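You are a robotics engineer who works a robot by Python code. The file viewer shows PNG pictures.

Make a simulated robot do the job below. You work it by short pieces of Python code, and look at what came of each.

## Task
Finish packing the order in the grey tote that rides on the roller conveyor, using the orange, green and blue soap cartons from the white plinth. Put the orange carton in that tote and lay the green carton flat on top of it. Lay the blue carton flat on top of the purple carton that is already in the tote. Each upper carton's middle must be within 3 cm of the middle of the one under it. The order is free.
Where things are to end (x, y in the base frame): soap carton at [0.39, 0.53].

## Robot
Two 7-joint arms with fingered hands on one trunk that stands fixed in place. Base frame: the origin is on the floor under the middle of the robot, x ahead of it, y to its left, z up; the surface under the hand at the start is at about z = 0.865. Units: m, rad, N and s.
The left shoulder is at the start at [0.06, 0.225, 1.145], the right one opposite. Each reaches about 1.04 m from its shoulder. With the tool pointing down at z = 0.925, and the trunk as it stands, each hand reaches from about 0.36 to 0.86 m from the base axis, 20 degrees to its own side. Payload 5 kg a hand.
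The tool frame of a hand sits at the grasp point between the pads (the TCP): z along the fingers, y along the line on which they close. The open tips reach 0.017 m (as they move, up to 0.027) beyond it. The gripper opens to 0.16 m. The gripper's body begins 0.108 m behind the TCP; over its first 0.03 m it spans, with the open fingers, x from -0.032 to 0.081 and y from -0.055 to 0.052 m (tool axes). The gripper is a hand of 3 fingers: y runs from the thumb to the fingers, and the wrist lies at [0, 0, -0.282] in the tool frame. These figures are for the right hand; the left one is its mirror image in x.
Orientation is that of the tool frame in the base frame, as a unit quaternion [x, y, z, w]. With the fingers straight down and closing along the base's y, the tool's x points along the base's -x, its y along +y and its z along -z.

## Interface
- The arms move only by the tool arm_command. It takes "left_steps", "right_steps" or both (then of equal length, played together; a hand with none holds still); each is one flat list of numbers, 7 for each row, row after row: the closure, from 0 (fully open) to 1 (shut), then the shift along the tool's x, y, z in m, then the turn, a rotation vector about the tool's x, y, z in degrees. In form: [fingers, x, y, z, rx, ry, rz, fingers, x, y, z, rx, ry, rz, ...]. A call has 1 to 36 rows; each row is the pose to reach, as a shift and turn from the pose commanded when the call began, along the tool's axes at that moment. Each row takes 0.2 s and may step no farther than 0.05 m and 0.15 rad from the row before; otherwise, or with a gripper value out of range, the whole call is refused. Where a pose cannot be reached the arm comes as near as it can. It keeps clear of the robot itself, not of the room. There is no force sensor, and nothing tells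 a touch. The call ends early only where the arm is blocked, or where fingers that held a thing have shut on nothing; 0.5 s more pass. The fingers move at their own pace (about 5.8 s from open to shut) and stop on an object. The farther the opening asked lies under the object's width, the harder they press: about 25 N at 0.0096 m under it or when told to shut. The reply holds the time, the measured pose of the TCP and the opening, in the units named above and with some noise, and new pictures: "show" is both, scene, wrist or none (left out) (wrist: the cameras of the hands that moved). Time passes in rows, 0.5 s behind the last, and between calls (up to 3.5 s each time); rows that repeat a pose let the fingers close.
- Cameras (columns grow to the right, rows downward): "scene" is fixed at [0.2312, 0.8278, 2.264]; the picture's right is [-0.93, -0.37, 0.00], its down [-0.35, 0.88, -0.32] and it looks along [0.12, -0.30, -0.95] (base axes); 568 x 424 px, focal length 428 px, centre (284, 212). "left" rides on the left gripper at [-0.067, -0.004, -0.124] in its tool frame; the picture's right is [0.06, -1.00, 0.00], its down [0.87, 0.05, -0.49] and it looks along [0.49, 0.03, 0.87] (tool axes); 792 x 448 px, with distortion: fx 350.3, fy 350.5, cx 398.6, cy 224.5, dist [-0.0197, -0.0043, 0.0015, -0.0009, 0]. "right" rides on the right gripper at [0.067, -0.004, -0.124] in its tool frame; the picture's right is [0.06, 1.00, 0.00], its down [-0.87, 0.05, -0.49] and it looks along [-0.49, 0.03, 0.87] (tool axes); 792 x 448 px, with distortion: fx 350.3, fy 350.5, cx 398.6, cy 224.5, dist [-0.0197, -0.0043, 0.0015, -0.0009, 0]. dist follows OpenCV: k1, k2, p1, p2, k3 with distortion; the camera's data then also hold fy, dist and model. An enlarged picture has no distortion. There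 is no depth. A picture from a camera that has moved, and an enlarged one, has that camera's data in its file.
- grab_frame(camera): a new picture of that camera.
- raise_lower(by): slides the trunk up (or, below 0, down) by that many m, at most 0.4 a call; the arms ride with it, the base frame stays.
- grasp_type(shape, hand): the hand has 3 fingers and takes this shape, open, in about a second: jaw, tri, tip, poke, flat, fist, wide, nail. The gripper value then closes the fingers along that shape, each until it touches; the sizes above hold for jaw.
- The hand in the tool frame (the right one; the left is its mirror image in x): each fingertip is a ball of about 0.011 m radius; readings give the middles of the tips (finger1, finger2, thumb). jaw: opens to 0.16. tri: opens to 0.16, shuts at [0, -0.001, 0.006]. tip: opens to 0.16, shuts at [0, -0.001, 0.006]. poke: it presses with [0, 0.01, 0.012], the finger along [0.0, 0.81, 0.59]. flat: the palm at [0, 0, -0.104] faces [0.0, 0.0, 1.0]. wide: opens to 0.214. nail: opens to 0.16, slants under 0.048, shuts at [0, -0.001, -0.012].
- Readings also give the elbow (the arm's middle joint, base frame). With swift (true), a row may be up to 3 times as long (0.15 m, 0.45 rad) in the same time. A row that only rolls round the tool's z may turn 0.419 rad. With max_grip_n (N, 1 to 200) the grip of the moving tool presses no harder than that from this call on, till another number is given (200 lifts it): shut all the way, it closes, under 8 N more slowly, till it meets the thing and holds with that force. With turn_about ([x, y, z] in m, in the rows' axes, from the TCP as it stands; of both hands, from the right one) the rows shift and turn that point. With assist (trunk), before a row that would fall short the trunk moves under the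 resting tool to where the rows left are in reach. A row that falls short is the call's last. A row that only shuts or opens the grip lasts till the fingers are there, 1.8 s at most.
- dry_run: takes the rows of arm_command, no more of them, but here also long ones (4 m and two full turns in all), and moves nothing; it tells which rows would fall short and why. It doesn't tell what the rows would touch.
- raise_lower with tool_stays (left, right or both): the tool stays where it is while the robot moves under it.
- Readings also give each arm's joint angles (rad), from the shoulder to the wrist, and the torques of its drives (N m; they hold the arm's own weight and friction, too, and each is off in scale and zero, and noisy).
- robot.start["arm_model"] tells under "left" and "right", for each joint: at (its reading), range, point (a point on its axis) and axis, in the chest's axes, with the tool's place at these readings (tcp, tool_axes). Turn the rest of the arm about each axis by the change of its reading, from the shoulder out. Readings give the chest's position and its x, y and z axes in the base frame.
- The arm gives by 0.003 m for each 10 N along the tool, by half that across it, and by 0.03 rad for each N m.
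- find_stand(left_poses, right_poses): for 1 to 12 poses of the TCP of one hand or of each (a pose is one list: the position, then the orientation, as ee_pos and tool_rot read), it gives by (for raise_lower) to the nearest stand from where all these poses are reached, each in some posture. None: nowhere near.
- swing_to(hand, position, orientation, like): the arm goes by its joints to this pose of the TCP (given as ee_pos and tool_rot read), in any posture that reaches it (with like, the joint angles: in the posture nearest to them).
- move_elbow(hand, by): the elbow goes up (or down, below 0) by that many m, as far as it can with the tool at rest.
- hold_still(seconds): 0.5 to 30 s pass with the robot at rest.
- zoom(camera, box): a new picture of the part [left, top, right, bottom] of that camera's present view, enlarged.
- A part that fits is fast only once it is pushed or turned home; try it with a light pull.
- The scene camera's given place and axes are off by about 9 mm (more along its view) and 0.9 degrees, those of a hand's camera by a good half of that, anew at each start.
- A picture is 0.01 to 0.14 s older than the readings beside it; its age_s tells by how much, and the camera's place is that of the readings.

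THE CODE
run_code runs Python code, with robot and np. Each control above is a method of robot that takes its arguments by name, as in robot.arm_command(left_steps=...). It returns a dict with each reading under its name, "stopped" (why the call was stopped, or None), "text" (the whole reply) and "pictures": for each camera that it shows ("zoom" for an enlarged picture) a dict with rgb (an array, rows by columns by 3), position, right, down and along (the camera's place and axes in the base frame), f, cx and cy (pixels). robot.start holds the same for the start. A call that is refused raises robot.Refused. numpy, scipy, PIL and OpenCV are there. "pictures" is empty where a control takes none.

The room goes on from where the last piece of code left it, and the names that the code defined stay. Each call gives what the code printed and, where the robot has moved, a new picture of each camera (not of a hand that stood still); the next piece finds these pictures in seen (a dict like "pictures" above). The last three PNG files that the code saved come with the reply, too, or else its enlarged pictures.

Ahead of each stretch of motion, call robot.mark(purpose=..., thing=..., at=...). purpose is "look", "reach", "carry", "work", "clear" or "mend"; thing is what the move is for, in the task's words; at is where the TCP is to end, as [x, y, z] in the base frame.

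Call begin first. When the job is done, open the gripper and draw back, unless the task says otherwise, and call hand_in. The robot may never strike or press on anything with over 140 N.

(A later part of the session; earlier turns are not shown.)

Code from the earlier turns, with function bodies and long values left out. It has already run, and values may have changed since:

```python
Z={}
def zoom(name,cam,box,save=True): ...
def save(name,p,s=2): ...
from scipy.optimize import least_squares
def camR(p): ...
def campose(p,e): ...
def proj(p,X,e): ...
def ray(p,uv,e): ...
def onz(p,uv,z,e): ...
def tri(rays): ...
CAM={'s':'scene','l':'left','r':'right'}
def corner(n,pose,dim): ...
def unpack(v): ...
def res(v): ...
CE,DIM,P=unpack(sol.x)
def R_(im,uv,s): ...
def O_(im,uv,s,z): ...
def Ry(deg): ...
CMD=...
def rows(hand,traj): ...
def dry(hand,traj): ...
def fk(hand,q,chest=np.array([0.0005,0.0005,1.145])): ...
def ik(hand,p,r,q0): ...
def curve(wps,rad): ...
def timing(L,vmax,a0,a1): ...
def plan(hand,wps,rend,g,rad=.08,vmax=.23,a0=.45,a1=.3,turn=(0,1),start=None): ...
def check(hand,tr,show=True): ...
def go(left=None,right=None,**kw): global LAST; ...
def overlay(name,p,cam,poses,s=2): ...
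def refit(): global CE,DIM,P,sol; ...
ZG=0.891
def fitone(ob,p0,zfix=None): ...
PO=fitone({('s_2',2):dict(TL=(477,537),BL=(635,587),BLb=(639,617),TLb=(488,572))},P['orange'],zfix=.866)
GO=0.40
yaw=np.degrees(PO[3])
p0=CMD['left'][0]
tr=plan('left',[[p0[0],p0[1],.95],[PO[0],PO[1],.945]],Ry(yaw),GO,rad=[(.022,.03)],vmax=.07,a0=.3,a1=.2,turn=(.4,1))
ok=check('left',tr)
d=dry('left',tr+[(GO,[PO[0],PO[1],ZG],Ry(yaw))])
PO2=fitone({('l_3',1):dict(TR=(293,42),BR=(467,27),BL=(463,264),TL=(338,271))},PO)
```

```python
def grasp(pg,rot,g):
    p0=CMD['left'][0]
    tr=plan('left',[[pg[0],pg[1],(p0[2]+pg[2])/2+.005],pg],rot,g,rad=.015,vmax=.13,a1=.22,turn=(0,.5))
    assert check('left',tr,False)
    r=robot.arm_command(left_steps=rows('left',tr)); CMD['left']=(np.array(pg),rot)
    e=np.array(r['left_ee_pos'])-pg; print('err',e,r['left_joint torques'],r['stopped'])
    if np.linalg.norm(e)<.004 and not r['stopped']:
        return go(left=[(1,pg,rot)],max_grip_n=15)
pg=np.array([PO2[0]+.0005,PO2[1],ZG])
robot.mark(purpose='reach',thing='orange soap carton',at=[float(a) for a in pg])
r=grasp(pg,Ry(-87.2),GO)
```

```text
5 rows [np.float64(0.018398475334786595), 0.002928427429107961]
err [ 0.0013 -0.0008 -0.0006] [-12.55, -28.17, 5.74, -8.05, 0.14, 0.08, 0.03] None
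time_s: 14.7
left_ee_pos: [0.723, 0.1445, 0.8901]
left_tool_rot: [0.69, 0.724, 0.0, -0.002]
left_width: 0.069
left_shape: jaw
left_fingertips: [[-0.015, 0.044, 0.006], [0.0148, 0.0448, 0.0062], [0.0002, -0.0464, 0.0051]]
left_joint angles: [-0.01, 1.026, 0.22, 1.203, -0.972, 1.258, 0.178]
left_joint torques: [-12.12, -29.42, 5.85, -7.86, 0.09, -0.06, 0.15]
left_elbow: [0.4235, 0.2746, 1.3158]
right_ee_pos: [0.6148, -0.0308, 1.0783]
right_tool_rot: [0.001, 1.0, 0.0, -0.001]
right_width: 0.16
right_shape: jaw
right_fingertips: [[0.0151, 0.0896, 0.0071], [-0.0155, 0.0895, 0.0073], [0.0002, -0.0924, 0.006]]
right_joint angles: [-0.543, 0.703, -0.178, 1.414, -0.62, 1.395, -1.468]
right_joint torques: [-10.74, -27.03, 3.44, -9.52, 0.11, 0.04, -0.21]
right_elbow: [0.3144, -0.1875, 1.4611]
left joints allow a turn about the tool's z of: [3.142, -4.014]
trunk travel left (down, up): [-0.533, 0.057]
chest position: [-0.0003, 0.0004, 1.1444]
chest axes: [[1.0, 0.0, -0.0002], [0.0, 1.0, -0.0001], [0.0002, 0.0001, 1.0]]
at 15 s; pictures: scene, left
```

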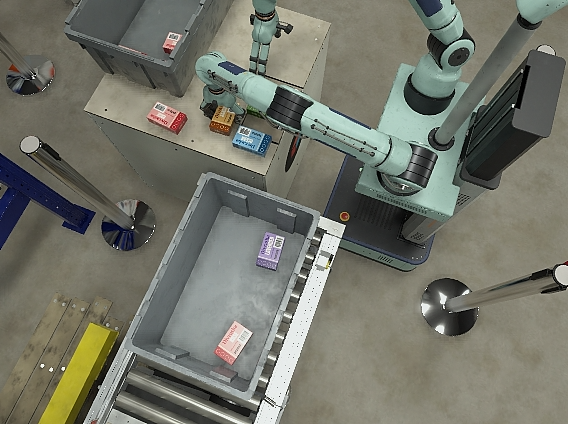

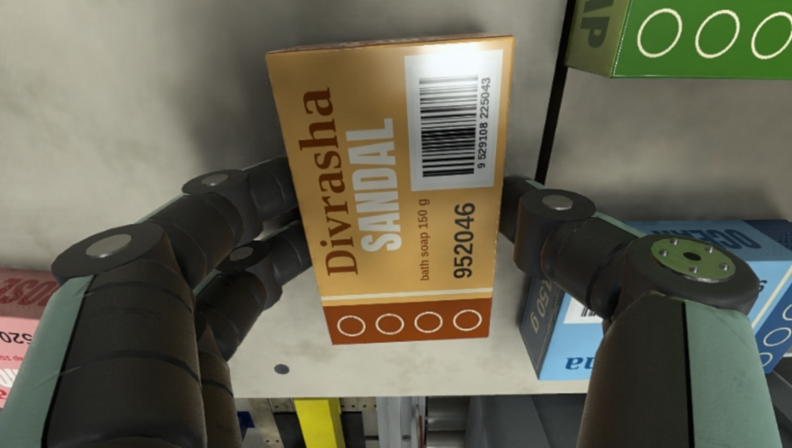

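```python
Z['l_4']=seen['left']
HO=fitone({('l_4',1):dict(TR=(265,53),BR=(514,36),BL=(489,337),TL=(332,345))},PO2)
PL=np.array([.51,.68])
tr=plan('left',[[pg[0],pg[1],1.075],[*PL,1.075],[*PL,.83]],Ry(-90),1,rad=[(.13,.16),(.15,.13)],turn=(.15,.7),a0=.35)
ok=check('left',tr); d=dry('left',tr+[(1,[*PL,.768],Ry(-90))])
if ok and 'every row is in reach' in d['text']:
    robot.mark(purpose='carry',thing='orange soap carton',at=[.51,.68,.770])
    r=go(left=tr); print(r['stopped'])
```

```text
pose [ 0.7188  0.1459  0.8659 -1.5187] -87.01291640429251 rms 0.6289450403845062
1 [0.7216 0.1456 0.899 ] 0.008 0.0
1 [0.7216 0.1456 0.9209] 0.022 0.0
1 [0.7215 0.146  0.9567] 0.036 0.0
1 [0.7181 0.1546 1.001 ] 0.045 0.0
1 [0.7086 0.1785 1.0384] 0.045 0.002
1 [0.6942 0.2148 1.0618] 0.046 0.005
1 [0.6779 0.2561 1.0725] 0.046 0.005
1 [0.661  0.2986 1.075 ] 0.046 0.005
1 [0.6442 0.3412 1.075 ] 0.046 0.005
1 [0.6273 0.3838 1.075 ] 0.046 0.005
1 [0.6104 0.4264 1.075 ] 0.046 0.005
1 [0.5936 0.4689 1.075 ] 0.046 0.005
1 [0.5767 0.5115 1.075 ] 0.046 0.005
1 [0.5599 0.5541 1.0746] 0.046 0.005
1 [0.5432 0.5962 1.0684] 0.046 0.005
1 [0.5277 0.6352 1.0505] 0.046 0.001
1 [0.5162 0.6642 1.0176] 0.045 0.0
1 [0.5108 0.6779 0.9745] 0.046 0.0
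1 [0.51   0.68   0.9288] 0.046 0.0
1 [0.51   0.68   0.8865] 0.042 0.0
1 [0.51   0.68   0.8558] 0.031 0.0
1 [0.51  0.68  0.837] 0.019 0.0
1 [0.51 0.68 0.83] 0.007 0.0
23 rows [np.float64(0.04580175552966945), 0.004536791821545179]
every row is in reach
left fingertips at the last pose, as now bent (base frame): [[0.555, 0.665, 0.762], [0.555, 0.695, 0.762], [0.464, 0.68, 0.763]]
time_s: 19.8
left_ee_pos: [0.5107, 0.6789, 0.8302]
left_tool_rot: [0.707, 0.707, -0.001, -0.002]
left_width: 0.0688
left_shape: jaw
left_fingertips: [[-0.015, 0.044, 0.006], [0.0148, 0.0448, 0.0062], [0.0002, -0.0464, 0.0051]]
left_joint angles: [0.84, 0.756, 0.119, 1.34, -0.719, 0.995, -0.759]
left_joint torques: [-8.07, -30.5, 4.11, -7.88, 0.14, -0.03, 0.14]
left_elbow: [0.2689, 0.5234, 1.3155]
right_ee_pos: [0.6148, -0.0306, 1.0783]
right_tool_rot: [0.001, 1.0, 0.0, -0.001]
right_width: 0.16
right_shape: jaw
right_fingertips: [[0.0151, 0.0896, 0.0071], [-0.0155, 0.0895, 0.0073], [0.0002, -0.0924, 0.006]]
right_joint angles: [-0.543, 0.703, -0.178, 1.414, -0.62, 1.396, -1.468]
right_joint torques: [-10.4, -26.43, 3.43, -10.14, 0.21, 0.07, -0.25]
right_elbow: [0.3144, -0.1875, 1.4611]
left joints allow a turn about the tool's z of: [2.443, -5.236]
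trunk travel left (down, up): [-0.533, 0.057]
chest position: [0.0013, -0.0, 1.1446]
chest axes: [[1.0, 0.0, -0.0002], [0.0, 1.0, -0.0002], [0.0002, 0.0002, 1.0]]
None
at 20 s; pictures: scene, left
```

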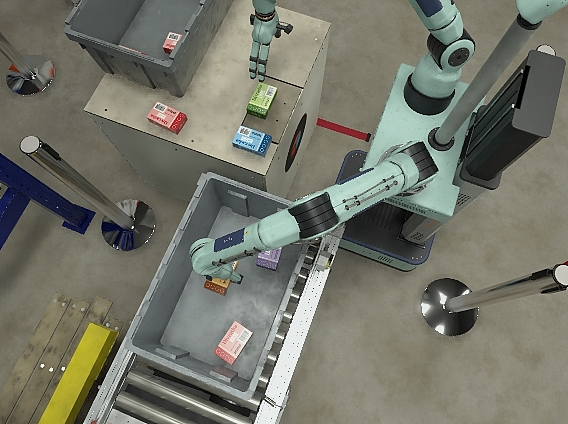

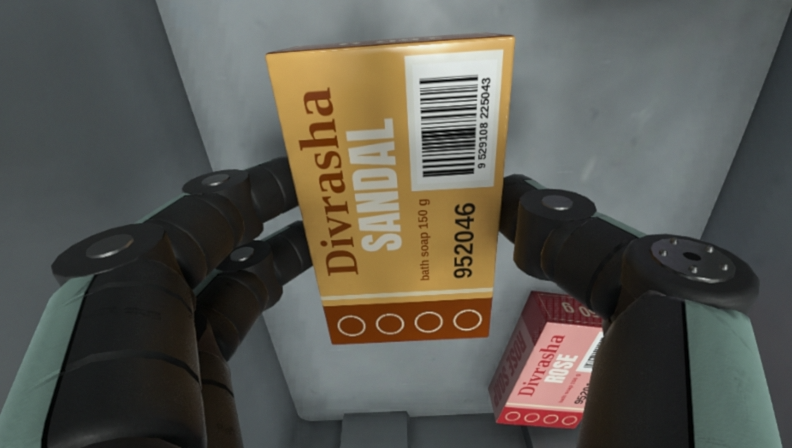

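```python
Z['l_5']=seen['left']
PR=fitone({('l_5',1):dict(TRb=(530,291),TR=(544,321),TL=(498,421),TLb=(488,389)),
 ('s_tote',3):dict(TR=(880,806),BR=(980,872),BL=(862,1051),TL=(762,982)),
 ('l_0',2):dict(TL=(304,237),TR=(484,260),BR=(489,358))},[.4,.86,.746,-1.75])
```

```text
pose [ 0.3904  0.8629  0.7447 -1.7656] -101.16069559965914 rms 1.0367194410808684
at 20 s; pictures: none, as the robot has not moved
```

```python
def setdown(pp,rot):
    p0=CMD['left'][0]
    tr=plan('left',[[pp[0],pp[1],(p0[2]+pp[2])/2+.005],pp],rot,1,rad=.015,vmax=.11,a1=.12,turn=(0,.5))
    assert check('left',tr,False)
    r=robot.arm_command(left_steps=rows('left',tr)); CMD['left']=(np.array(pp),rot)
    e=np.array(r['left_ee_pos'])-pp; print('err',e,r['left_joint torques'],r['left_width'],r['stopped'])
    return np.linalg.norm(e)<.005 and not r['stopped']
def release(thing,ztop,g=.40):
    pp,rot=CMD['left']
    tr=[(g,pp,rot)]+plan('left',[[pp[0],pp[1],ztop]],rot,g,a0=.35,a1=.45)
    assert check('left',tr,False)
    robot.mark(purpose='clear',thing=thing,at=[float(pp[0]),float(pp[1]),ztop])
    return go(left=tr)
if setdown(np.array([*PL,.7685]),Ry(-90)): r=release('orange soap carton',.90)
```

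```text
6 rows [np.float64(0.01861500343773914), 2.220446049250313e-16]
err [ 0.0003  0.0008 -0.002 ] [-8.42, -30.46, 3.8, -7.56, 0.12, -0.04, 0.14] 0.0688 None
7 rows [np.float64(0.03932941464422812), 0]
time_s: 24.3
left_ee_pos: [0.51, 0.6798, 0.9006]
left_tool_rot: [0.707, 0.707, 0.0, -0.002]
left_width: 0.0947
left_shape: jaw
left_fingertips: [[-0.0149, 0.0581, 0.0063], [0.0153, 0.0579, 0.0066], [-0.0003, -0.0603, 0.0052]]
left_joint angles: [0.808, 0.646, 0.106, 1.344, -0.707, 1.117, -0.829]
left_joint torques: [-8.42, -27.77, 3.65, -8.61, 0.03, 0.1, 0.07]
left_elbow: [0.2514, 0.5078, 1.3607]
right_ee_pos: [0.6147, -0.0307, 1.0783]
right_tool_rot: [0.001, 1.0, 0.0, -0.001]
right_width: 0.16
right_shape: jaw
right_fingertips: [[0.0151, 0.0896, 0.0071], [-0.0155, 0.0895, 0.0073], [0.0002, -0.0924, 0.006]]
right_joint angles: [-0.543, 0.703, -0.178, 1.414, -0.62, 1.396, -1.468]
right_joint torques: [-11.04, -27.45, 3.25, -9.5, 0.17, 0.01, -0.19]
right_elbow: [0.3144, -0.1875, 1.4611]
left joints allow a turn about the tool's z of: [2.269, -5.585]
trunk travel left (down, up): [-0.533, 0.057]
chest position: [0.0012, -0.0001, 1.1446]
chest axes: [[1.0, 0.0, 0.0], [0.0, 1.0, -0.0001], [0.0, 0.0001, 1.0]]
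at 24 s; pictures: scene, left
```

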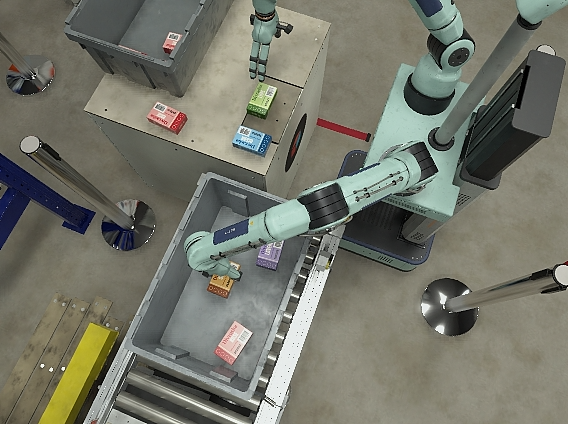

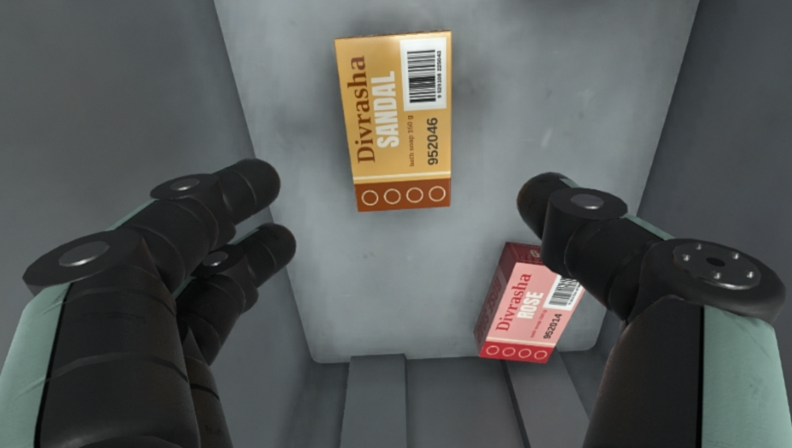

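```python
Z['l_6']=seen['left']
PO3=fitone({('l_6',1):dict(TR=(334,40),BR=(453,31),BL=(451,206),TL=(358,212))},[.51,.68,.745,-1.57])
fitone({('l_6',1):dict(TRb=(505,242),TR=(516,260),TL=(479,357),BL=(548,363)),('l_5',1):dict(TRb=(530,291),TR=(544,321),TL=(498,421),TLb=(488,389))},PR)
zoom('s_3','scene',[180,60,320,165]); overlay('s_3',Z['s_3'],'scene',[P['blue'],P['green']])
G=P['green']
trl=plan('left',[[*PL,1.07],[G[0],G[1],1.07],[G[0],G[1],.945]],Ry(-90),GO,rad=[(.13,.15),(.16,.11)])
n=len(trl); pr0,rr0=CMD['right']; pr1=np.array([.57,-.27,1.09]); m=11
trr=[(0,pr0+(pr1-pr0)*(lambda u:u*u*(3-2*u))(min(1,(i+1)/m)),rr0) for i in range(n)]
print(check('left',trl),check('right',trr,False))
d=robot.dry_run(left_steps=rows('left',trl+[(GO,[G[0],G[1],ZG],Ry(-90))]),right_steps=rows('right',trr+trr[-1:])); print(d['text'])
```

```text
pose [ 0.5064  0.6814  0.7434 -1.5672] -89.79673846619328 rms 0.5854719188872226
pose [ 0.3884  0.8685  0.7409 -1.7674] -101.26614876389644 rms 1.0177423067220348
0.4 [0.51   0.68   0.9098] 0.01 0.0
0.4 [0.51   0.68   0.9368] 0.027 0.0
0.4 [0.5107 0.676  0.9789] 0.042 0.0
0.4 [0.5136 0.6586 1.02  ] 0.045 0.0
0.4 [0.5191 0.6258 1.0497] 0.045 0.0
0.4 [0.526  0.5843 1.065 ] 0.045 0.0
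0.4 [0.5334 0.5402 1.0699] 0.045 0.0
0.4 [0.5408 0.4958 1.07  ] 0.045 0.0
0.4 [0.5483 0.4515 1.07  ] 0.045 0.0
0.4 [0.5557 0.4071 1.07  ] 0.045 0.0
0.4 [0.5631 0.3627 1.07  ] 0.045 0.0
0.4 [0.5705 0.3183 1.07  ] 0.045 0.0
0.4 [0.578 0.274 1.07 ] 0.045 0.0
0.4 [0.5854 0.2296 1.07  ] 0.045 0.0
0.4 [0.5928 0.1852 1.0699] 0.045 0.0
0.4 [0.6002 0.141  1.0668] 0.045 0.0
0.4 [0.6074 0.098  1.056 ] 0.045 0.0
0.4 [0.6138 0.0603 1.0329] 0.045 0.0
0.4 [0.6174 0.0385 0.9989] 0.041 0.0
0.4 [0.6183 0.0328 0.9699] 0.03 0.0
0.4 [0.6184 0.0324 0.9517] 0.018 0.0
0.4 [0.6184 0.0324 0.945 ] 0.007 0.0
22 rows [np.float64(0.04499264115187184), 0]
22 rows [np.float64(0.03297758118086447), 0]
True True
every row is in reach
left fingertips at the last pose, as now bent (base frame): [[0.676, 0.017, 0.885], [0.676, 0.047, 0.885], [0.558, 0.032, 0.886]]
right fingertips at the last pose, as now bent (base frame): [[0.555, -0.179, 1.082], [0.585, -0.179, 1.082], [0.569, -0.361, 1.084]]
at 24 s; pictures: scene, s_3.png
```

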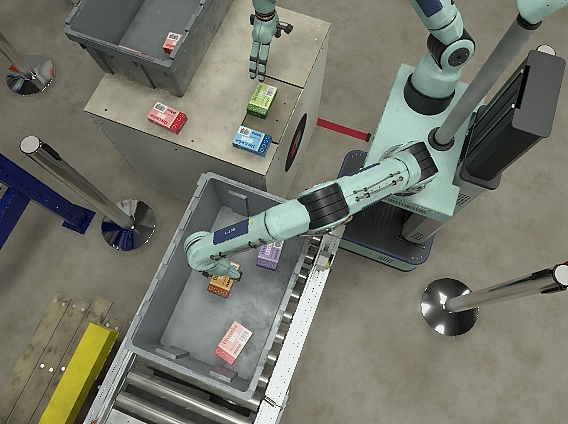

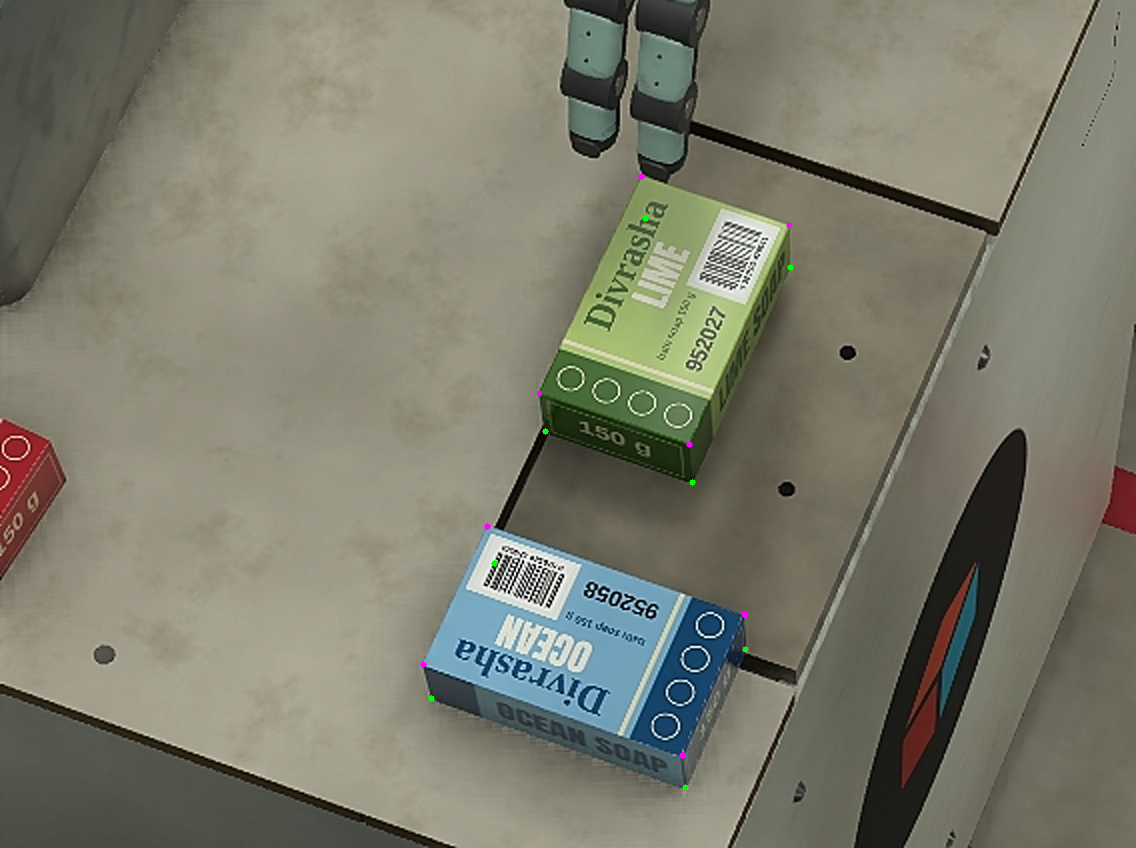

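```python
robot.mark(purpose='reach',thing='green soap carton',at=[float(G[0]),float(G[1]),ZG])
r=go(left=trl,right=trr); print(r['stopped'])
```

```text
time_s: 29.2
left_ee_pos: [0.6167, 0.0314, 0.9449]
left_tool_rot: [0.706, 0.708, 0.0, 0.001]
left_width: 0.0949
left_shape: jaw
left_fingertips: [[-0.0153, 0.0589, 0.0058], [0.0153, 0.0579, 0.0066], [-0.0003, -0.0603, 0.0052]]
left_joint angles: [-0.157, 0.86, 0.311, 1.546, -1.0, 1.196, 0.489]
left_joint torques: [-9.98, -25.57, 6.74, -7.35, 0.2, -0.06, 0.13]
left_elbow: [0.3861, 0.2459, 1.3842]
right_ee_pos: [0.5701, -0.2689, 1.0895]
right_tool_rot: [0.001, 1.0, 0.0, -0.001]
right_width: 0.16
right_shape: jaw
right_fingertips: [[0.0148, 0.0894, 0.0065], [-0.0151, 0.0901, 0.0062], [0.0002, -0.0924, 0.006]]
right_joint angles: [-0.264, 0.379, -0.25, 1.693, -0.654, 1.307, -1.772]
right_joint torques: [-9.31, -20.41, 4.15, -9.48, 0.17, 0.09, -0.22]
right_elbow: [0.2426, -0.3124, 1.4941]
left joints allow a turn about the tool's z of: [3.491, -4.538]
right joints allow a turn about the tool's z of: [6.283, -1.222]
trunk travel left (down, up): [-0.533, 0.057]
chest position: [0.0007, 0.0, 1.1439]
chest axes: [[1.0, 0.0, -0.0002], [0.0, 1.0, 0.0001], [0.0002, -0.0001, 1.0]]
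None
at 29 s; pictures: scene, right, left
```

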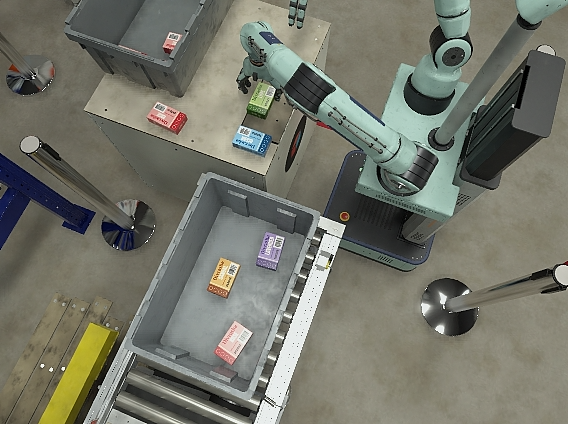

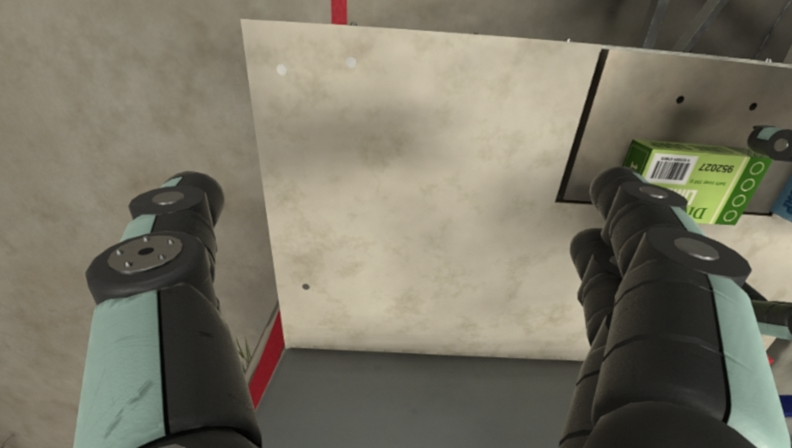

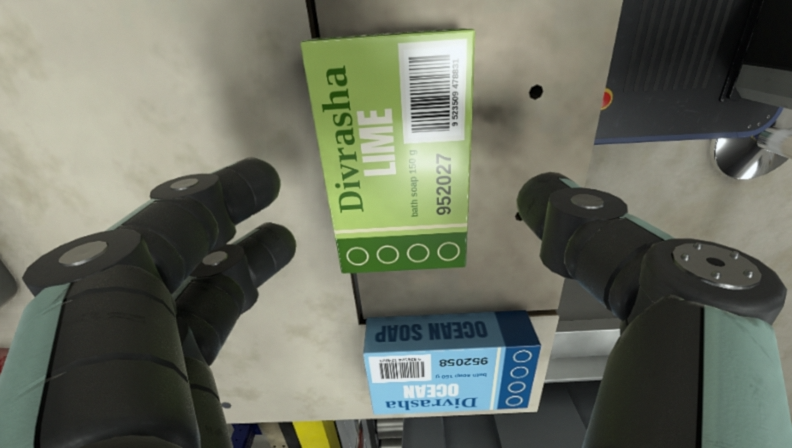

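```python
Z['l_7']=seen['left']
G2=fitone({('l_7',1):dict(TR=(301,42),BR=(475,29),BL=(466,267),TL=(341,273))},G)
B2=fitone({('l_7',1):dict(BR=(362,353),BL=(542,344),TL=(528,408),TR=(373,414),BRb=(366,317),BLb=(527,311))},P['blue'])
pg=np.array([G2[0]+.003,G2[1],ZG]); print(pg)
assert np.linalg.norm(pg[:2]-G[:2])<.008
r=grasp(pg,Ry(-90),GO)
```

```text
pose [ 0.6172  0.0317  0.868  -1.5714] -90.03496092410884 rms 0.3941782067604793
pose [ 0.588   0.1975  0.8681 -0.0043] -0.2455699666704158 rms 0.6529589495759989
[0.6202 0.0317 0.891 ]
5 rows [np.float64(0.018377526446263448), 0]
err [ 0.0005  0.     -0.0005] [-10.7, -26.08, 6.5, -6.63, 0.05, -0.05, 0.12] None
time_s: 32.3
left_ee_pos: [0.6207, 0.0317, 0.8904]
left_tool_rot: [0.706, 0.708, 0.0, 0.001]
left_width: 0.0691
left_shape: jaw
left_fingertips: [[-0.0154, 0.0448, 0.006], [0.0151, 0.0449, 0.0058], [-0.0001, -0.0463, 0.0054]]
left_joint angles: [-0.147, 0.937, 0.279, 1.559, -1.012, 1.087, 0.553]
left_joint torques: [-11.01, -26.26, 6.63, -7.02, 0.04, -0.05, 0.15]
left_elbow: [0.4009, 0.2398, 1.3605]
right_ee_pos: [0.57, -0.2689, 1.0895]
right_tool_rot: [0.001, 1.0, 0.0, -0.001]
right_width: 0.16
right_shape: jaw
right_fingertips: [[0.0148, 0.0894, 0.0065], [-0.0151, 0.0901, 0.0062], [0.0002, -0.0924, 0.006]]
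right_joint angles: [-0.264, 0.379, -0.25, 1.693, -0.654, 1.307, -1.772]
right_joint torques: [-9.4, -20.64, 4.42, -9.53, 0.15, 0.06, -0.22]
right_elbow: [0.2426, -0.3124, 1.4941]
left joints allow a turn about the tool's z of: [3.665, -4.363]
trunk travel left (down, up): [-0.533, 0.057]
chest position: [0.0007, 0.0001, 1.1438]
chest axes: [[1.0, 0.0, -0.0001], [0.0, 1.0, 0.0], [0.0001, 0.0, 1.0]]
at 32 s; pictures: scene, left
```

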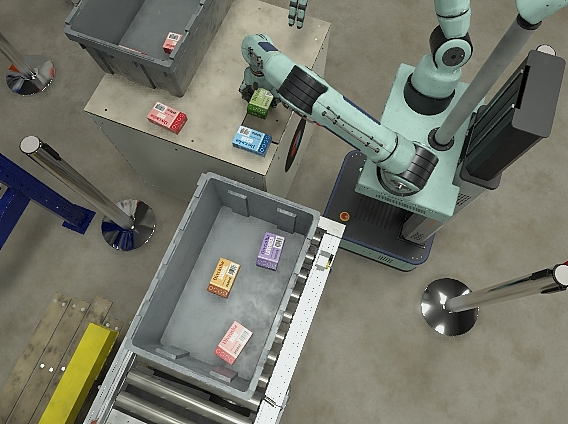

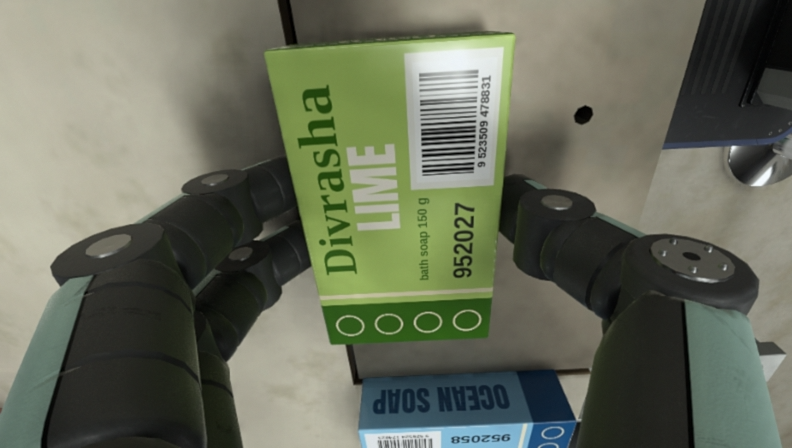

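```python
Z['l_8']=seen['left']
HG=fitone({('l_8',1):dict(TR=(264,51),BR=(516,33),BL=(489,337),TL=(331,345))},G2)
zoom('s_4','scene',[190,215,310,305]); overlay('s_4',Z['s_4'],'scene',[PO3,P['purple']])
tr=plan('left',[[pg[0],pg[1],1.075],[.51,.681,1.075],[.51,.681,.85]],Ry(-90),1,rad=[(.13,.18),(.15,.13)],a0=.35)
ok=check('left',tr,False); d=dry('left',tr+[(1,[.51,.681,.80],Ry(-90))])
if ok and 'every row is in reach' in d['text']:
    robot.mark(purpose='carry',thing='green soap carton',at=[.51,.681,.80])
    r=go(left=tr); print(r['stopped'])
    zoom('s_5','scene',[190,215,310,305]); overlay('s_5',Z['s_5'],'scene',[PO3,P['purple']])
```

```text
pose [ 0.6169  0.0312  0.8679 -1.5684] -89.86034998717082 rms 0.24249550095482167
25 rows [np.float64(0.0445644787383705), 0]
every row is in reach
left fingertips at the last pose, as now bent (base frame): [[0.555, 0.666, 0.794], [0.555, 0.696, 0.794], [0.464, 0.681, 0.795]]
time_s: 37.9
left_ee_pos: [0.5103, 0.6807, 0.8482]
left_tool_rot: [0.708, 0.707, 0.001, -0.002]
left_width: 0.0688
left_shape: jaw
left_fingertips: [[-0.0154, 0.0448, 0.006], [0.0151, 0.0449, 0.0058], [-0.0001, -0.0463, 0.0054]]
left_joint angles: [0.824, 0.721, 0.099, 1.344, -0.696, 1.021, -0.789]
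left_joint torques: [-8.4, -30.3, 3.89, -8.11, 0.14, -0.08, 0.15]
left_elbow: [0.2644, 0.5193, 1.3324]
right_ee_pos: [0.5701, -0.2686, 1.0895]
right_tool_rot: [0.001, 1.0, 0.0, -0.001]
right_width: 0.16
right_shape: jaw
right_fingertips: [[0.0148, 0.0894, 0.0065], [-0.0151, 0.0901, 0.0062], [0.0002, -0.0924, 0.006]]
right_joint angles: [-0.264, 0.379, -0.25, 1.695, -0.654, 1.306, -1.772]
right_joint torques: [-9.06, -20.6, 3.95, -9.55, 0.13, 0.12, -0.22]
right_elbow: [0.2395, -0.3099, 1.4977]
left joints allow a turn about the tool's z of: [2.443, -5.411]
trunk travel left (down, up): [-0.533, 0.057]
chest position: [0.0007, 0.0003, 1.144]
chest axes: [[1.0, 0.0, -0.0002], [0.0, 1.0, -0.0002], [0.0002, 0.0002, 1.0]]
None
at 38 s; pictures: scene, left, s_4.png, s_5.png
```

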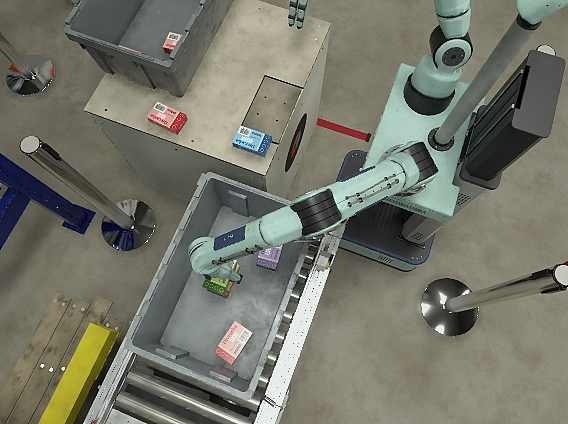

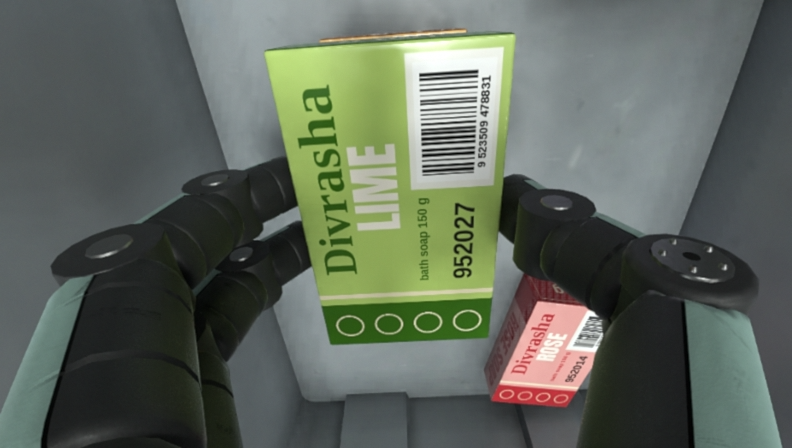

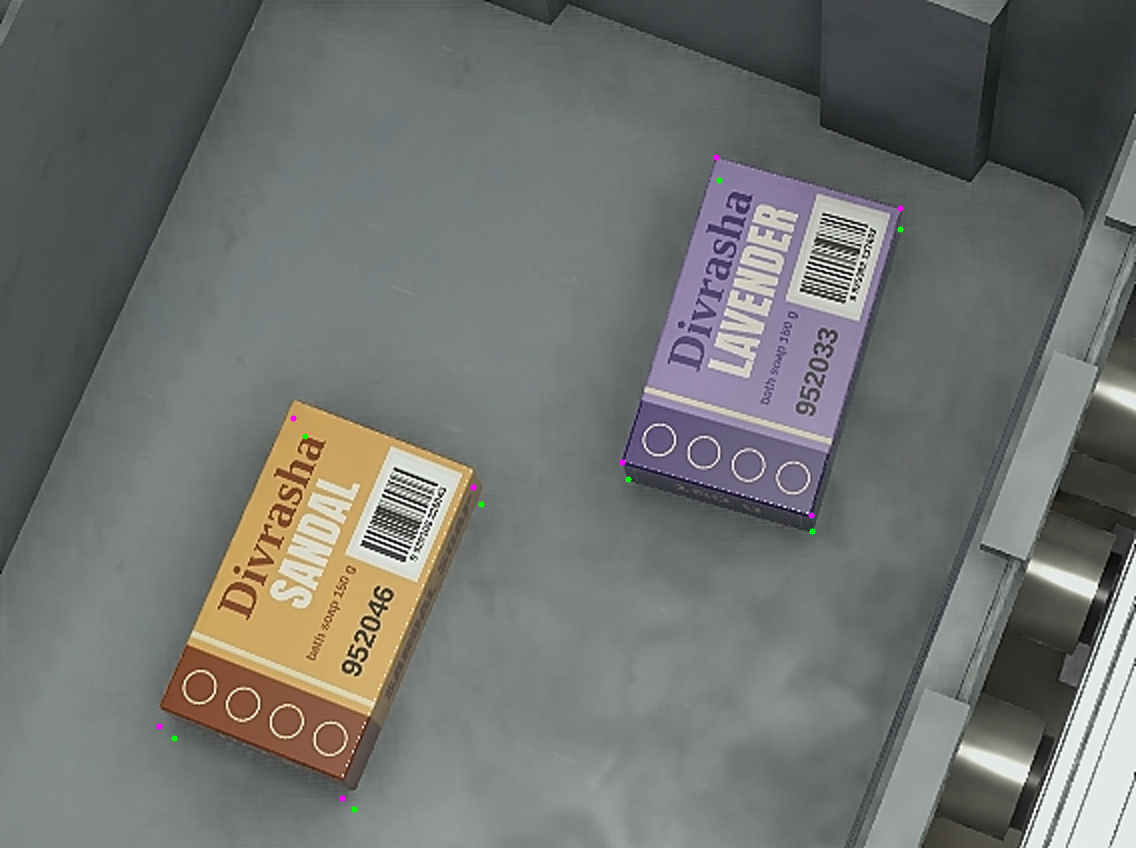

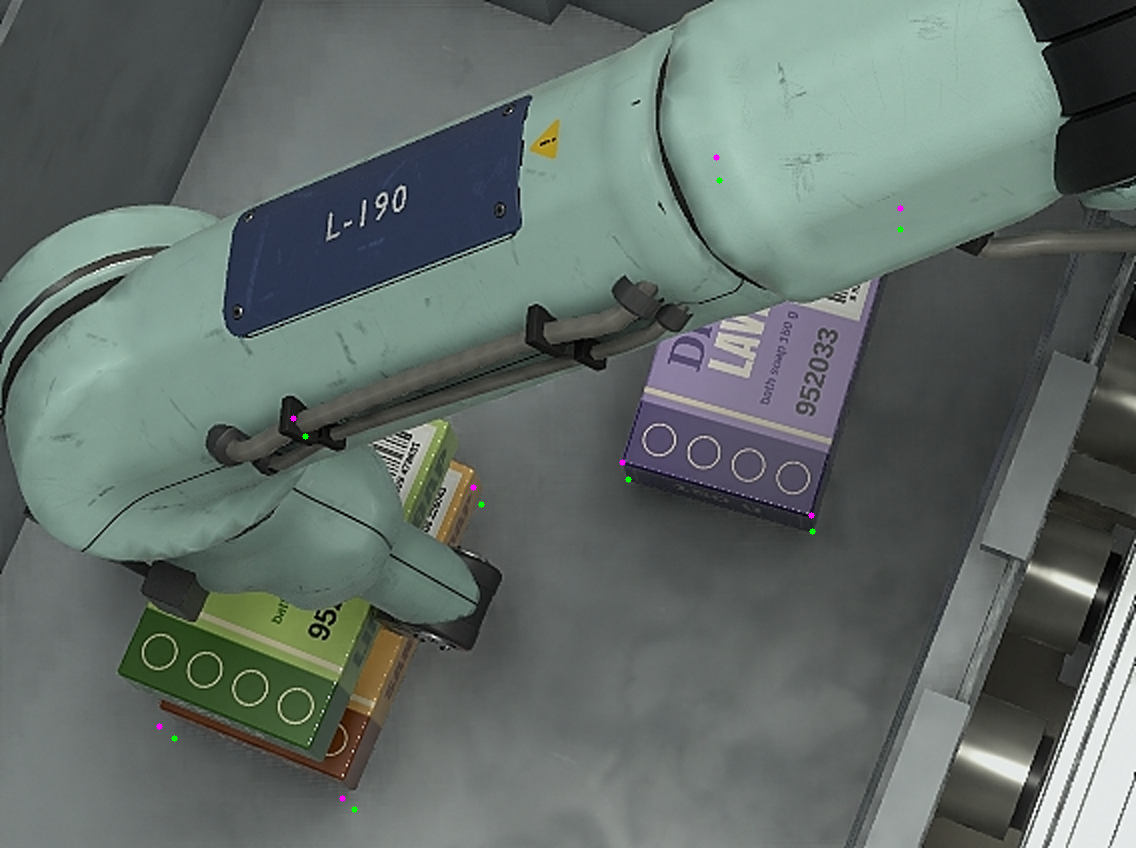

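```python
Z['l_9']=seen['left']
a,b=O_('l_9',(320,40),1,.7762),O_('l_9',(467,30),1,.7762); print(a,b)
H=fitone({('l_9',1):dict(TR=(264,51),BR=(516,33),BL=(489,337),TL=(331,345))},[.51,.68,.82,-1.57])
e=(a+b)/2-(corner('TR',H,DIM)+corner('BR',H,DIM))/2; print('edge offset',e)
assert np.linalg.norm(e[:2])<.006
if setdown(np.array([.51+e[0],.681+e[1],.799]),Ry(-90)): r=release('green soap carton',.92)
```

```text
[0.5422 0.6192 0.7762] [0.4698 0.6193 0.7762]
pose [ 0.5064  0.6804  0.8247 -1.5686] -89.87177197606927 rms 0.38166910973154555
edge offset [-0.0005  0.     -0.0814]
6 rows [np.float64(0.015438176072684221), 0]
err [-0.0004  0.0014  0.0008] [-7.68, -28.62, 4.06, -7.75, 0.15, -0.1, 0.09] 0.0688 None
7 rows [np.float64(0.036189043132712095), 0]
time_s: 42.3
left_ee_pos: [0.5107, 0.6804, 0.9193]
left_tool_rot: [0.708, 0.707, 0.002, -0.002]
left_width: 0.095
left_shape: jaw
left_fingertips: [[-0.015, 0.0576, 0.0061], [0.015, 0.0581, 0.0062], [0.0006, -0.0597, 0.0051]]
left_joint angles: [0.812, 0.621, 0.122, 1.335, -0.721, 1.157, -0.845]
left_joint torques: [-7.97, -28.07, 3.75, -8.83, 0.08, 0.1, 0.07]
left_elbow: [0.2477, 0.5074, 1.3683]
right_ee_pos: [0.57, -0.2687, 1.0895]
right_tool_rot: [0.001, 1.0, 0.0, -0.001]
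right_width: 0.16
right_shape: jaw
right_fingertips: [[0.0148, 0.0894, 0.0065], [-0.0151, 0.0901, 0.0062], [0.0002, -0.0924, 0.006]]
right_joint angles: [-0.264, 0.379, -0.25, 1.695, -0.654, 1.304, -1.772]
right_joint torques: [-9.09, -21.38, 4.14, -9.27, 0.16, 0.07, -0.2]
right_elbow: [0.2401, -0.3103, 1.4939]
left joints allow a turn about the tool's z of: [2.269, -5.585]
trunk travel left (down, up): [-0.533, 0.057]
chest position: [0.0009, -0.001, 1.1445]
chest axes: [[1.0, 0.0, -0.0002], [0.0, 1.0, -0.0001], [0.0002, 0.0001, 1.0]]
at 42 s; pictures: scene, left
```

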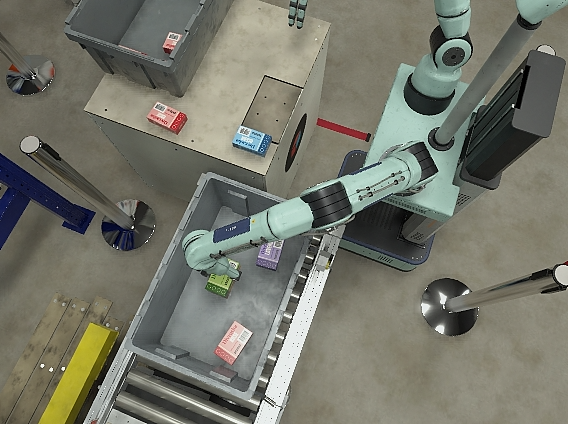

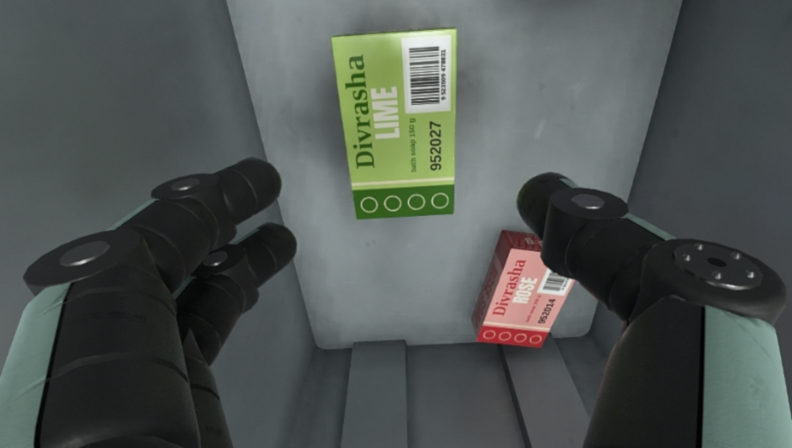

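```python
Z['l_10']=seen['left']
PG3=fitone({('l_10',1):dict(TR=(331,37),BR=(457,28),BL=(454,213),TL=(356,219))},[.51,.68,.776,-1.57])
B=np.array([.5895,.200])
p0=CMD['left'][0]
tr=plan('left',[[p0[0],p0[1],1.07],[*B,1.07],[*B,.945]],Ry(0),GO,rad=[(.13,.15),(.10,.10)],turn=(.03,.9))
ok=check('left',tr); d=dry('left',tr+[(GO,[*B,ZG],Ry(0))])
if ok and 'every row is in reach' in d['text']:
    robot.mark(purpose='reach',thing='blue soap carton',at=[.5895,.2,ZG])
    r=go(left=tr); print(r['stopped'])
```

```text
pose [ 0.5062  0.6805  0.7764 -1.5713] -90.02771651105567 rms 0.39701657604324064
0.4 [0.5095 0.681  0.9297] 0.01 0.0
0.4 [0.5096 0.6804 0.9568] 0.027 0.045
0.4 [0.5111 0.6712 0.9983] 0.042 0.114
0.4 [0.5153 0.6464 1.0354] 0.045 0.121
0.4 [0.5216 0.6084 1.0583] 0.045 0.121
0.4 [0.5288 0.565  1.0683] 0.045 0.121
0.4 [0.5362 0.5205 1.07  ] 0.045 0.121
0.4 [0.5436 0.4759 1.07  ] 0.045 0.121
0.4 [0.551  0.4313 1.07  ] 0.045 0.121
0.4 [0.5584 0.3868 1.07  ] 0.045 0.121
0.4 [0.5659 0.3422 1.07  ] 0.045 0.121
0.4 [0.5733 0.2976 1.07  ] 0.045 0.121
0.4 [0.5806 0.2538 1.0631] 0.045 0.121
0.4 [0.5865 0.2181 1.0372] 0.045 0.121
0.4 [0.5891 0.2026 0.9995] 0.041 0.077
0.4 [0.5895 0.2    0.9699] 0.03 0.0
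0.4 [0.5895 0.2    0.9517] 0.018 0.0
0.4 [0.5895 0.2    0.945 ] 0.007 0.0
18 rows [np.float64(0.04518714991734693), 0.12133431392912997]
every row is in reach
left fingertips at the last pose, as now bent (base frame): [[0.604, 0.258, 0.885], [0.574, 0.258, 0.885], [0.589, 0.14, 0.886]]
time_s: 46.5
left_ee_pos: [0.5889, 0.1992, 0.9453]
left_tool_rot: [-0.002, 1.0, -0.001, -0.001]
left_width: 0.095
left_shape: jaw
left_fingertips: [[-0.015, 0.0576, 0.0061], [0.015, 0.0581, 0.0062], [0.0006, -0.0597, 0.0051]]
left_joint angles: [-0.056, 0.625, 0.054, 1.782, -0.775, 0.984, 1.778]
left_joint torques: [-9.37, -22.39, 4.71, -7.21, 0.08, -0.05, 0.07]
left_elbow: [0.3247, 0.3144, 1.4368]
right_ee_pos: [0.57, -0.2688, 1.0895]
right_tool_rot: [0.001, 1.0, 0.0, -0.001]
right_width: 0.16
right_shape: jaw
right_fingertips: [[0.0148, 0.0894, 0.0065], [-0.0151, 0.0901, 0.0062], [0.0002, -0.0924, 0.006]]
right_joint angles: [-0.262, 0.379, -0.25, 1.696, -0.653, 1.302, -1.77]
right_joint torques: [-8.93, -20.38, 4.14, -9.38, 0.14, 0.09, -0.22]
right_elbow: [0.2401, -0.3103, 1.4939]
left joints allow a turn about the tool's z of: [4.887, -3.491]
trunk travel left (down, up): [-0.533, 0.057]
chest position: [0.0006, -0.0004, 1.1467]
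chest axes: [[1.0, 0.0, -0.0001], [0.0, 1.0, 0.0], [0.0001, 0.0, 1.0]]
None
at 46 s; pictures: scene, left
```

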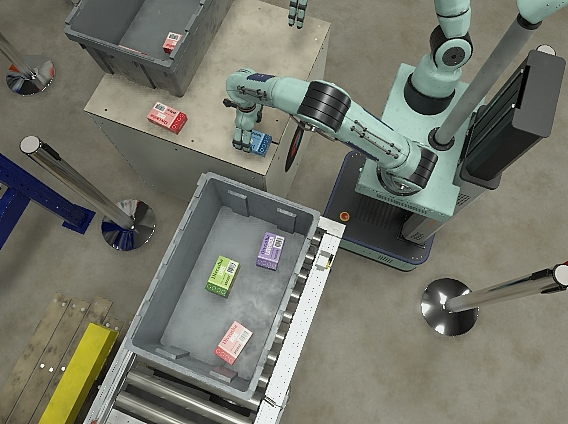

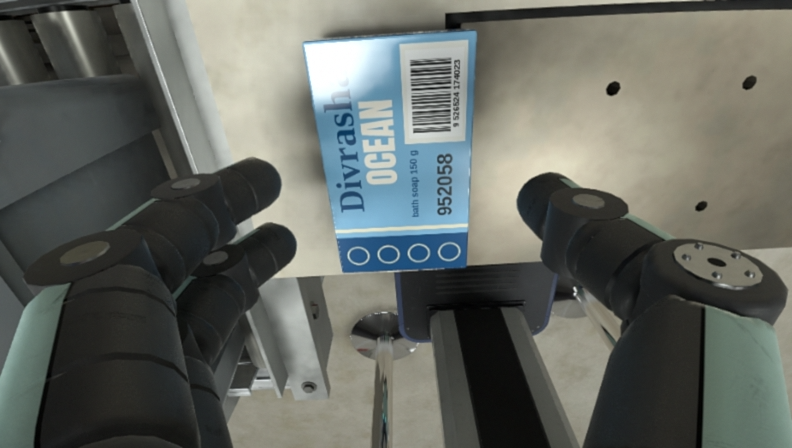

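```python
Z['l_11']=seen['left']
B3=fitone({('l_11',1):dict(TR=(302,41),BR=(477,30),BL=(466,267),TL=(342,272))},P['blue'])
pg=np.array([B3[0],B3[1]+.0035,ZG]); print(pg)
assert np.linalg.norm(pg[:2]-B)<.008
r=grasp(pg,Ry(0),GO)
```

```text
pose [ 0.5892  0.1968  0.8683 -0.0021] -0.12127062898225124 rms 0.44322373579073016
[0.5892 0.2003 0.891 ]
5 rows [np.float64(0.018357564021612486), 0]
err [ 0.0005 -0.0013  0.0004] [-9.5, -23.38, 4.45, -7.01, 0.06, -0.06, 0.14] None
time_s: 49.4
left_ee_pos: [0.5898, 0.1989, 0.8912]
left_tool_rot: [-0.001, 1.0, -0.001, -0.001]
left_width: 0.0692
left_shape: jaw
left_fingertips: [[-0.0157, 0.0454, 0.0063], [0.015, 0.0456, 0.0063], [-0.0002, -0.0457, 0.0036]]
left_joint angles: [-0.028, 0.709, 0.045, 1.801, -0.798, 0.864, 1.857]
left_joint torques: [-10.33, -23.16, 4.43, -6.88, 0.02, -0.03, 0.14]
left_elbow: [0.3495, 0.3118, 1.4105]
right_ee_pos: [0.57, -0.2688, 1.0895]
right_tool_rot: [0.001, 1.0, 0.0, -0.001]
right_width: 0.16
right_shape: jaw
right_fingertips: [[0.0148, 0.0894, 0.0065], [-0.0151, 0.0901, 0.0062], [0.0002, -0.0924, 0.006]]
right_joint angles: [-0.264, 0.379, -0.25, 1.695, -0.654, 1.304, -1.772]
right_joint torques: [-9.16, -21.02, 4.45, -9.24, 0.15, 0.14, -0.19]
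right_elbow: [0.2401, -0.3103, 1.4939]
left joints allow a turn about the tool's z of: [5.061, -3.316]
trunk travel left (down, up): [-0.533, 0.057]
chest position: [-0.0004, -0.0003, 1.1449]
chest axes: [[1.0, 0.0, -0.0002], [0.0, 1.0, 0.0], [0.0002, 0.0, 1.0]]
at 49 s; pictures: scene, left
```

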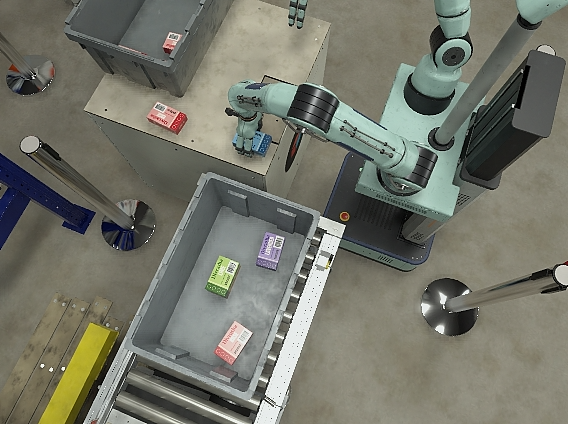

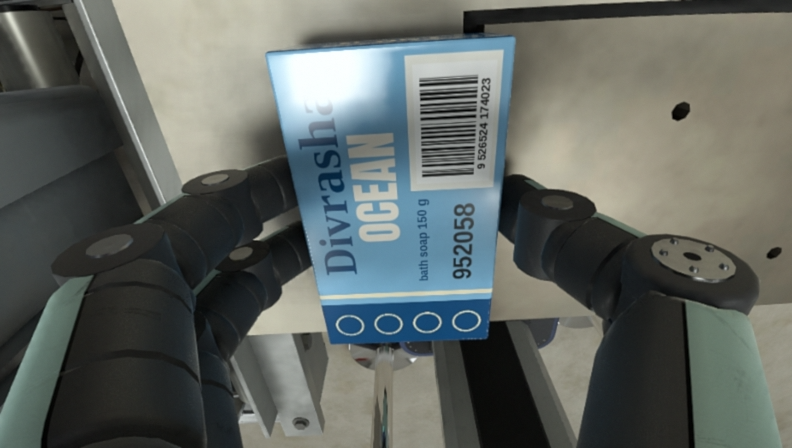

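```python
PU=np.array([.3935,.531]); YP=95.3
tr=plan('left',[[pg[0],pg[1],1.075],[*PU,1.075],[*PU,.865]],Ry(YP),1,rad=[(.12,.14),(.08,.07)],turn=(.05,.8),a0=.35,vmax=.21)
ok=check('left',tr); d=dry('left',tr+[(1,[*PU,.80],Ry(YP))])
cl=[]
for g,p,rr in tr:
    pts=p+rr.apply([[x,y,.025] for x in np.linspace(-.062,.062,13) for y in np.linspace(-.056,.056,9)])
    dy=np.maximum(0,np.abs(pts[:,1]-.41)-.015); dz=np.maximum(0,pts[:,2]-.99); cl.append(np.hypot(dy,dz).min())
print(np.array(cl))
if ok and min(cl)>.03 and 'every row is in reach' in d['text']:
    robot.mark(purpose='carry',thing='blue soap carton',at=[.3935,.531,.80])
    r=go(left=tr); print(r['stopped'])
    zoom('s_6','scene',[210,200,330,290]); overlay('s_6',Z['s_6'],'scene',[P['purple']])
    zoom('l_12z','left',[240,0,540,170]); save('l_12z',Z['l_12z'])
```

```text
1 [0.5892 0.2003 0.8988] 0.008 0.0
1 [0.5892 0.2003 0.9204] 0.022 0.0
1 [0.5892 0.2003 0.9556] 0.035 0.093
1 [0.5865 0.2048 0.9968] 0.041 0.132
1 [0.577  0.2208 1.0336] 0.041 0.132
1 [0.5604 0.2489 1.059 ] 0.041 0.132
1 [0.5403 0.2829 1.0714] 0.041 0.132
1 [0.5192 0.3185 1.075 ] 0.042 0.132
1 [0.498  0.3543 1.075 ] 0.042 0.132
1 [0.4769 0.3901 1.075 ] 0.042 0.132
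1 [0.4557 0.4259 1.075 ] 0.042 0.132
1 [0.4345 0.4617 1.075 ] 0.042 0.132
1 [0.4137 0.4969 1.0688] 0.041 0.132
1 [0.3977 0.5238 1.0428] 0.041 0.132
1 [0.3935 0.531  1.0026] 0.041 0.123
1 [0.3935 0.531  0.961 ] 0.042 0.0
1 [0.3935 0.531  0.9206] 0.04 0.0
1 [0.3935 0.531  0.8903] 0.03 0.0
1 [0.3935 0.531  0.8718] 0.019 0.0
1 [0.3935 0.531  0.865 ] 0.007 0.0
20 rows [np.float64(0.041596240227635084), 0.13153311388854974]
every row is in reach
left fingertips at the last pose, as now bent (base frame): [[0.347, 0.541, 0.794], [0.35, 0.511, 0.794], [0.439, 0.535, 0.796]]
[0.1387 0.1387 0.1332 0.1218 0.1018 0.0806 0.0642 0.06   0.06   0.06   0.06   0.06   0.0538 0.0448 0.0391 0.0391 0.0391 0.0391 0.0391 0.0391]
time_s: 53.8
left_ee_pos: [0.3938, 0.5304, 0.8655]
left_tool_rot: [0.738, -0.675, 0.0, 0.0]
left_width: 0.0691
left_shape: jaw
left_fingertips: [[-0.0157, 0.0454, 0.0063], [0.015, 0.0456, 0.0063], [-0.0002, -0.0457, 0.0036]]
left_joint angles: [0.405, 0.41, -0.37, 2.077, -0.398, 0.529, 2.592]
left_joint torques: [-6.43, -20.26, 1.34, -5.93, 0.19, 0.0, 0.14]
left_elbow: [0.2325, 0.4291, 1.4484]
right_ee_pos: [0.5701, -0.2687, 1.0895]
right_tool_rot: [0.001, 1.0, 0.0, -0.001]
right_width: 0.16
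right_shape: jaw
right_fingertips: [[0.0148, 0.0894, 0.0065], [-0.0151, 0.0901, 0.0062], [0.0002, -0.0924, 0.006]]
right_joint angles: [-0.264, 0.379, -0.25, 1.695, -0.654, 1.304, -1.772]
right_joint torques: [-9.28, -20.59, 4.02, -9.24, 0.19, 0.07, -0.17]
right_elbow: [0.2401, -0.3103, 1.4939]
left joints allow a turn about the tool's z of: [6.109, -2.793]
trunk travel left (down, up): [-0.533, 0.057]
chest position: [-0.0004, -0.0002, 1.1446]
chest axes: [[1.0, 0.0001, -0.0002], [-0.0001, 1.0, -0.0001], [0.0002, 0.0001, 1.0]]
None
at 54 s; pictures: scene, left, s_6.png, l_12z.png
```

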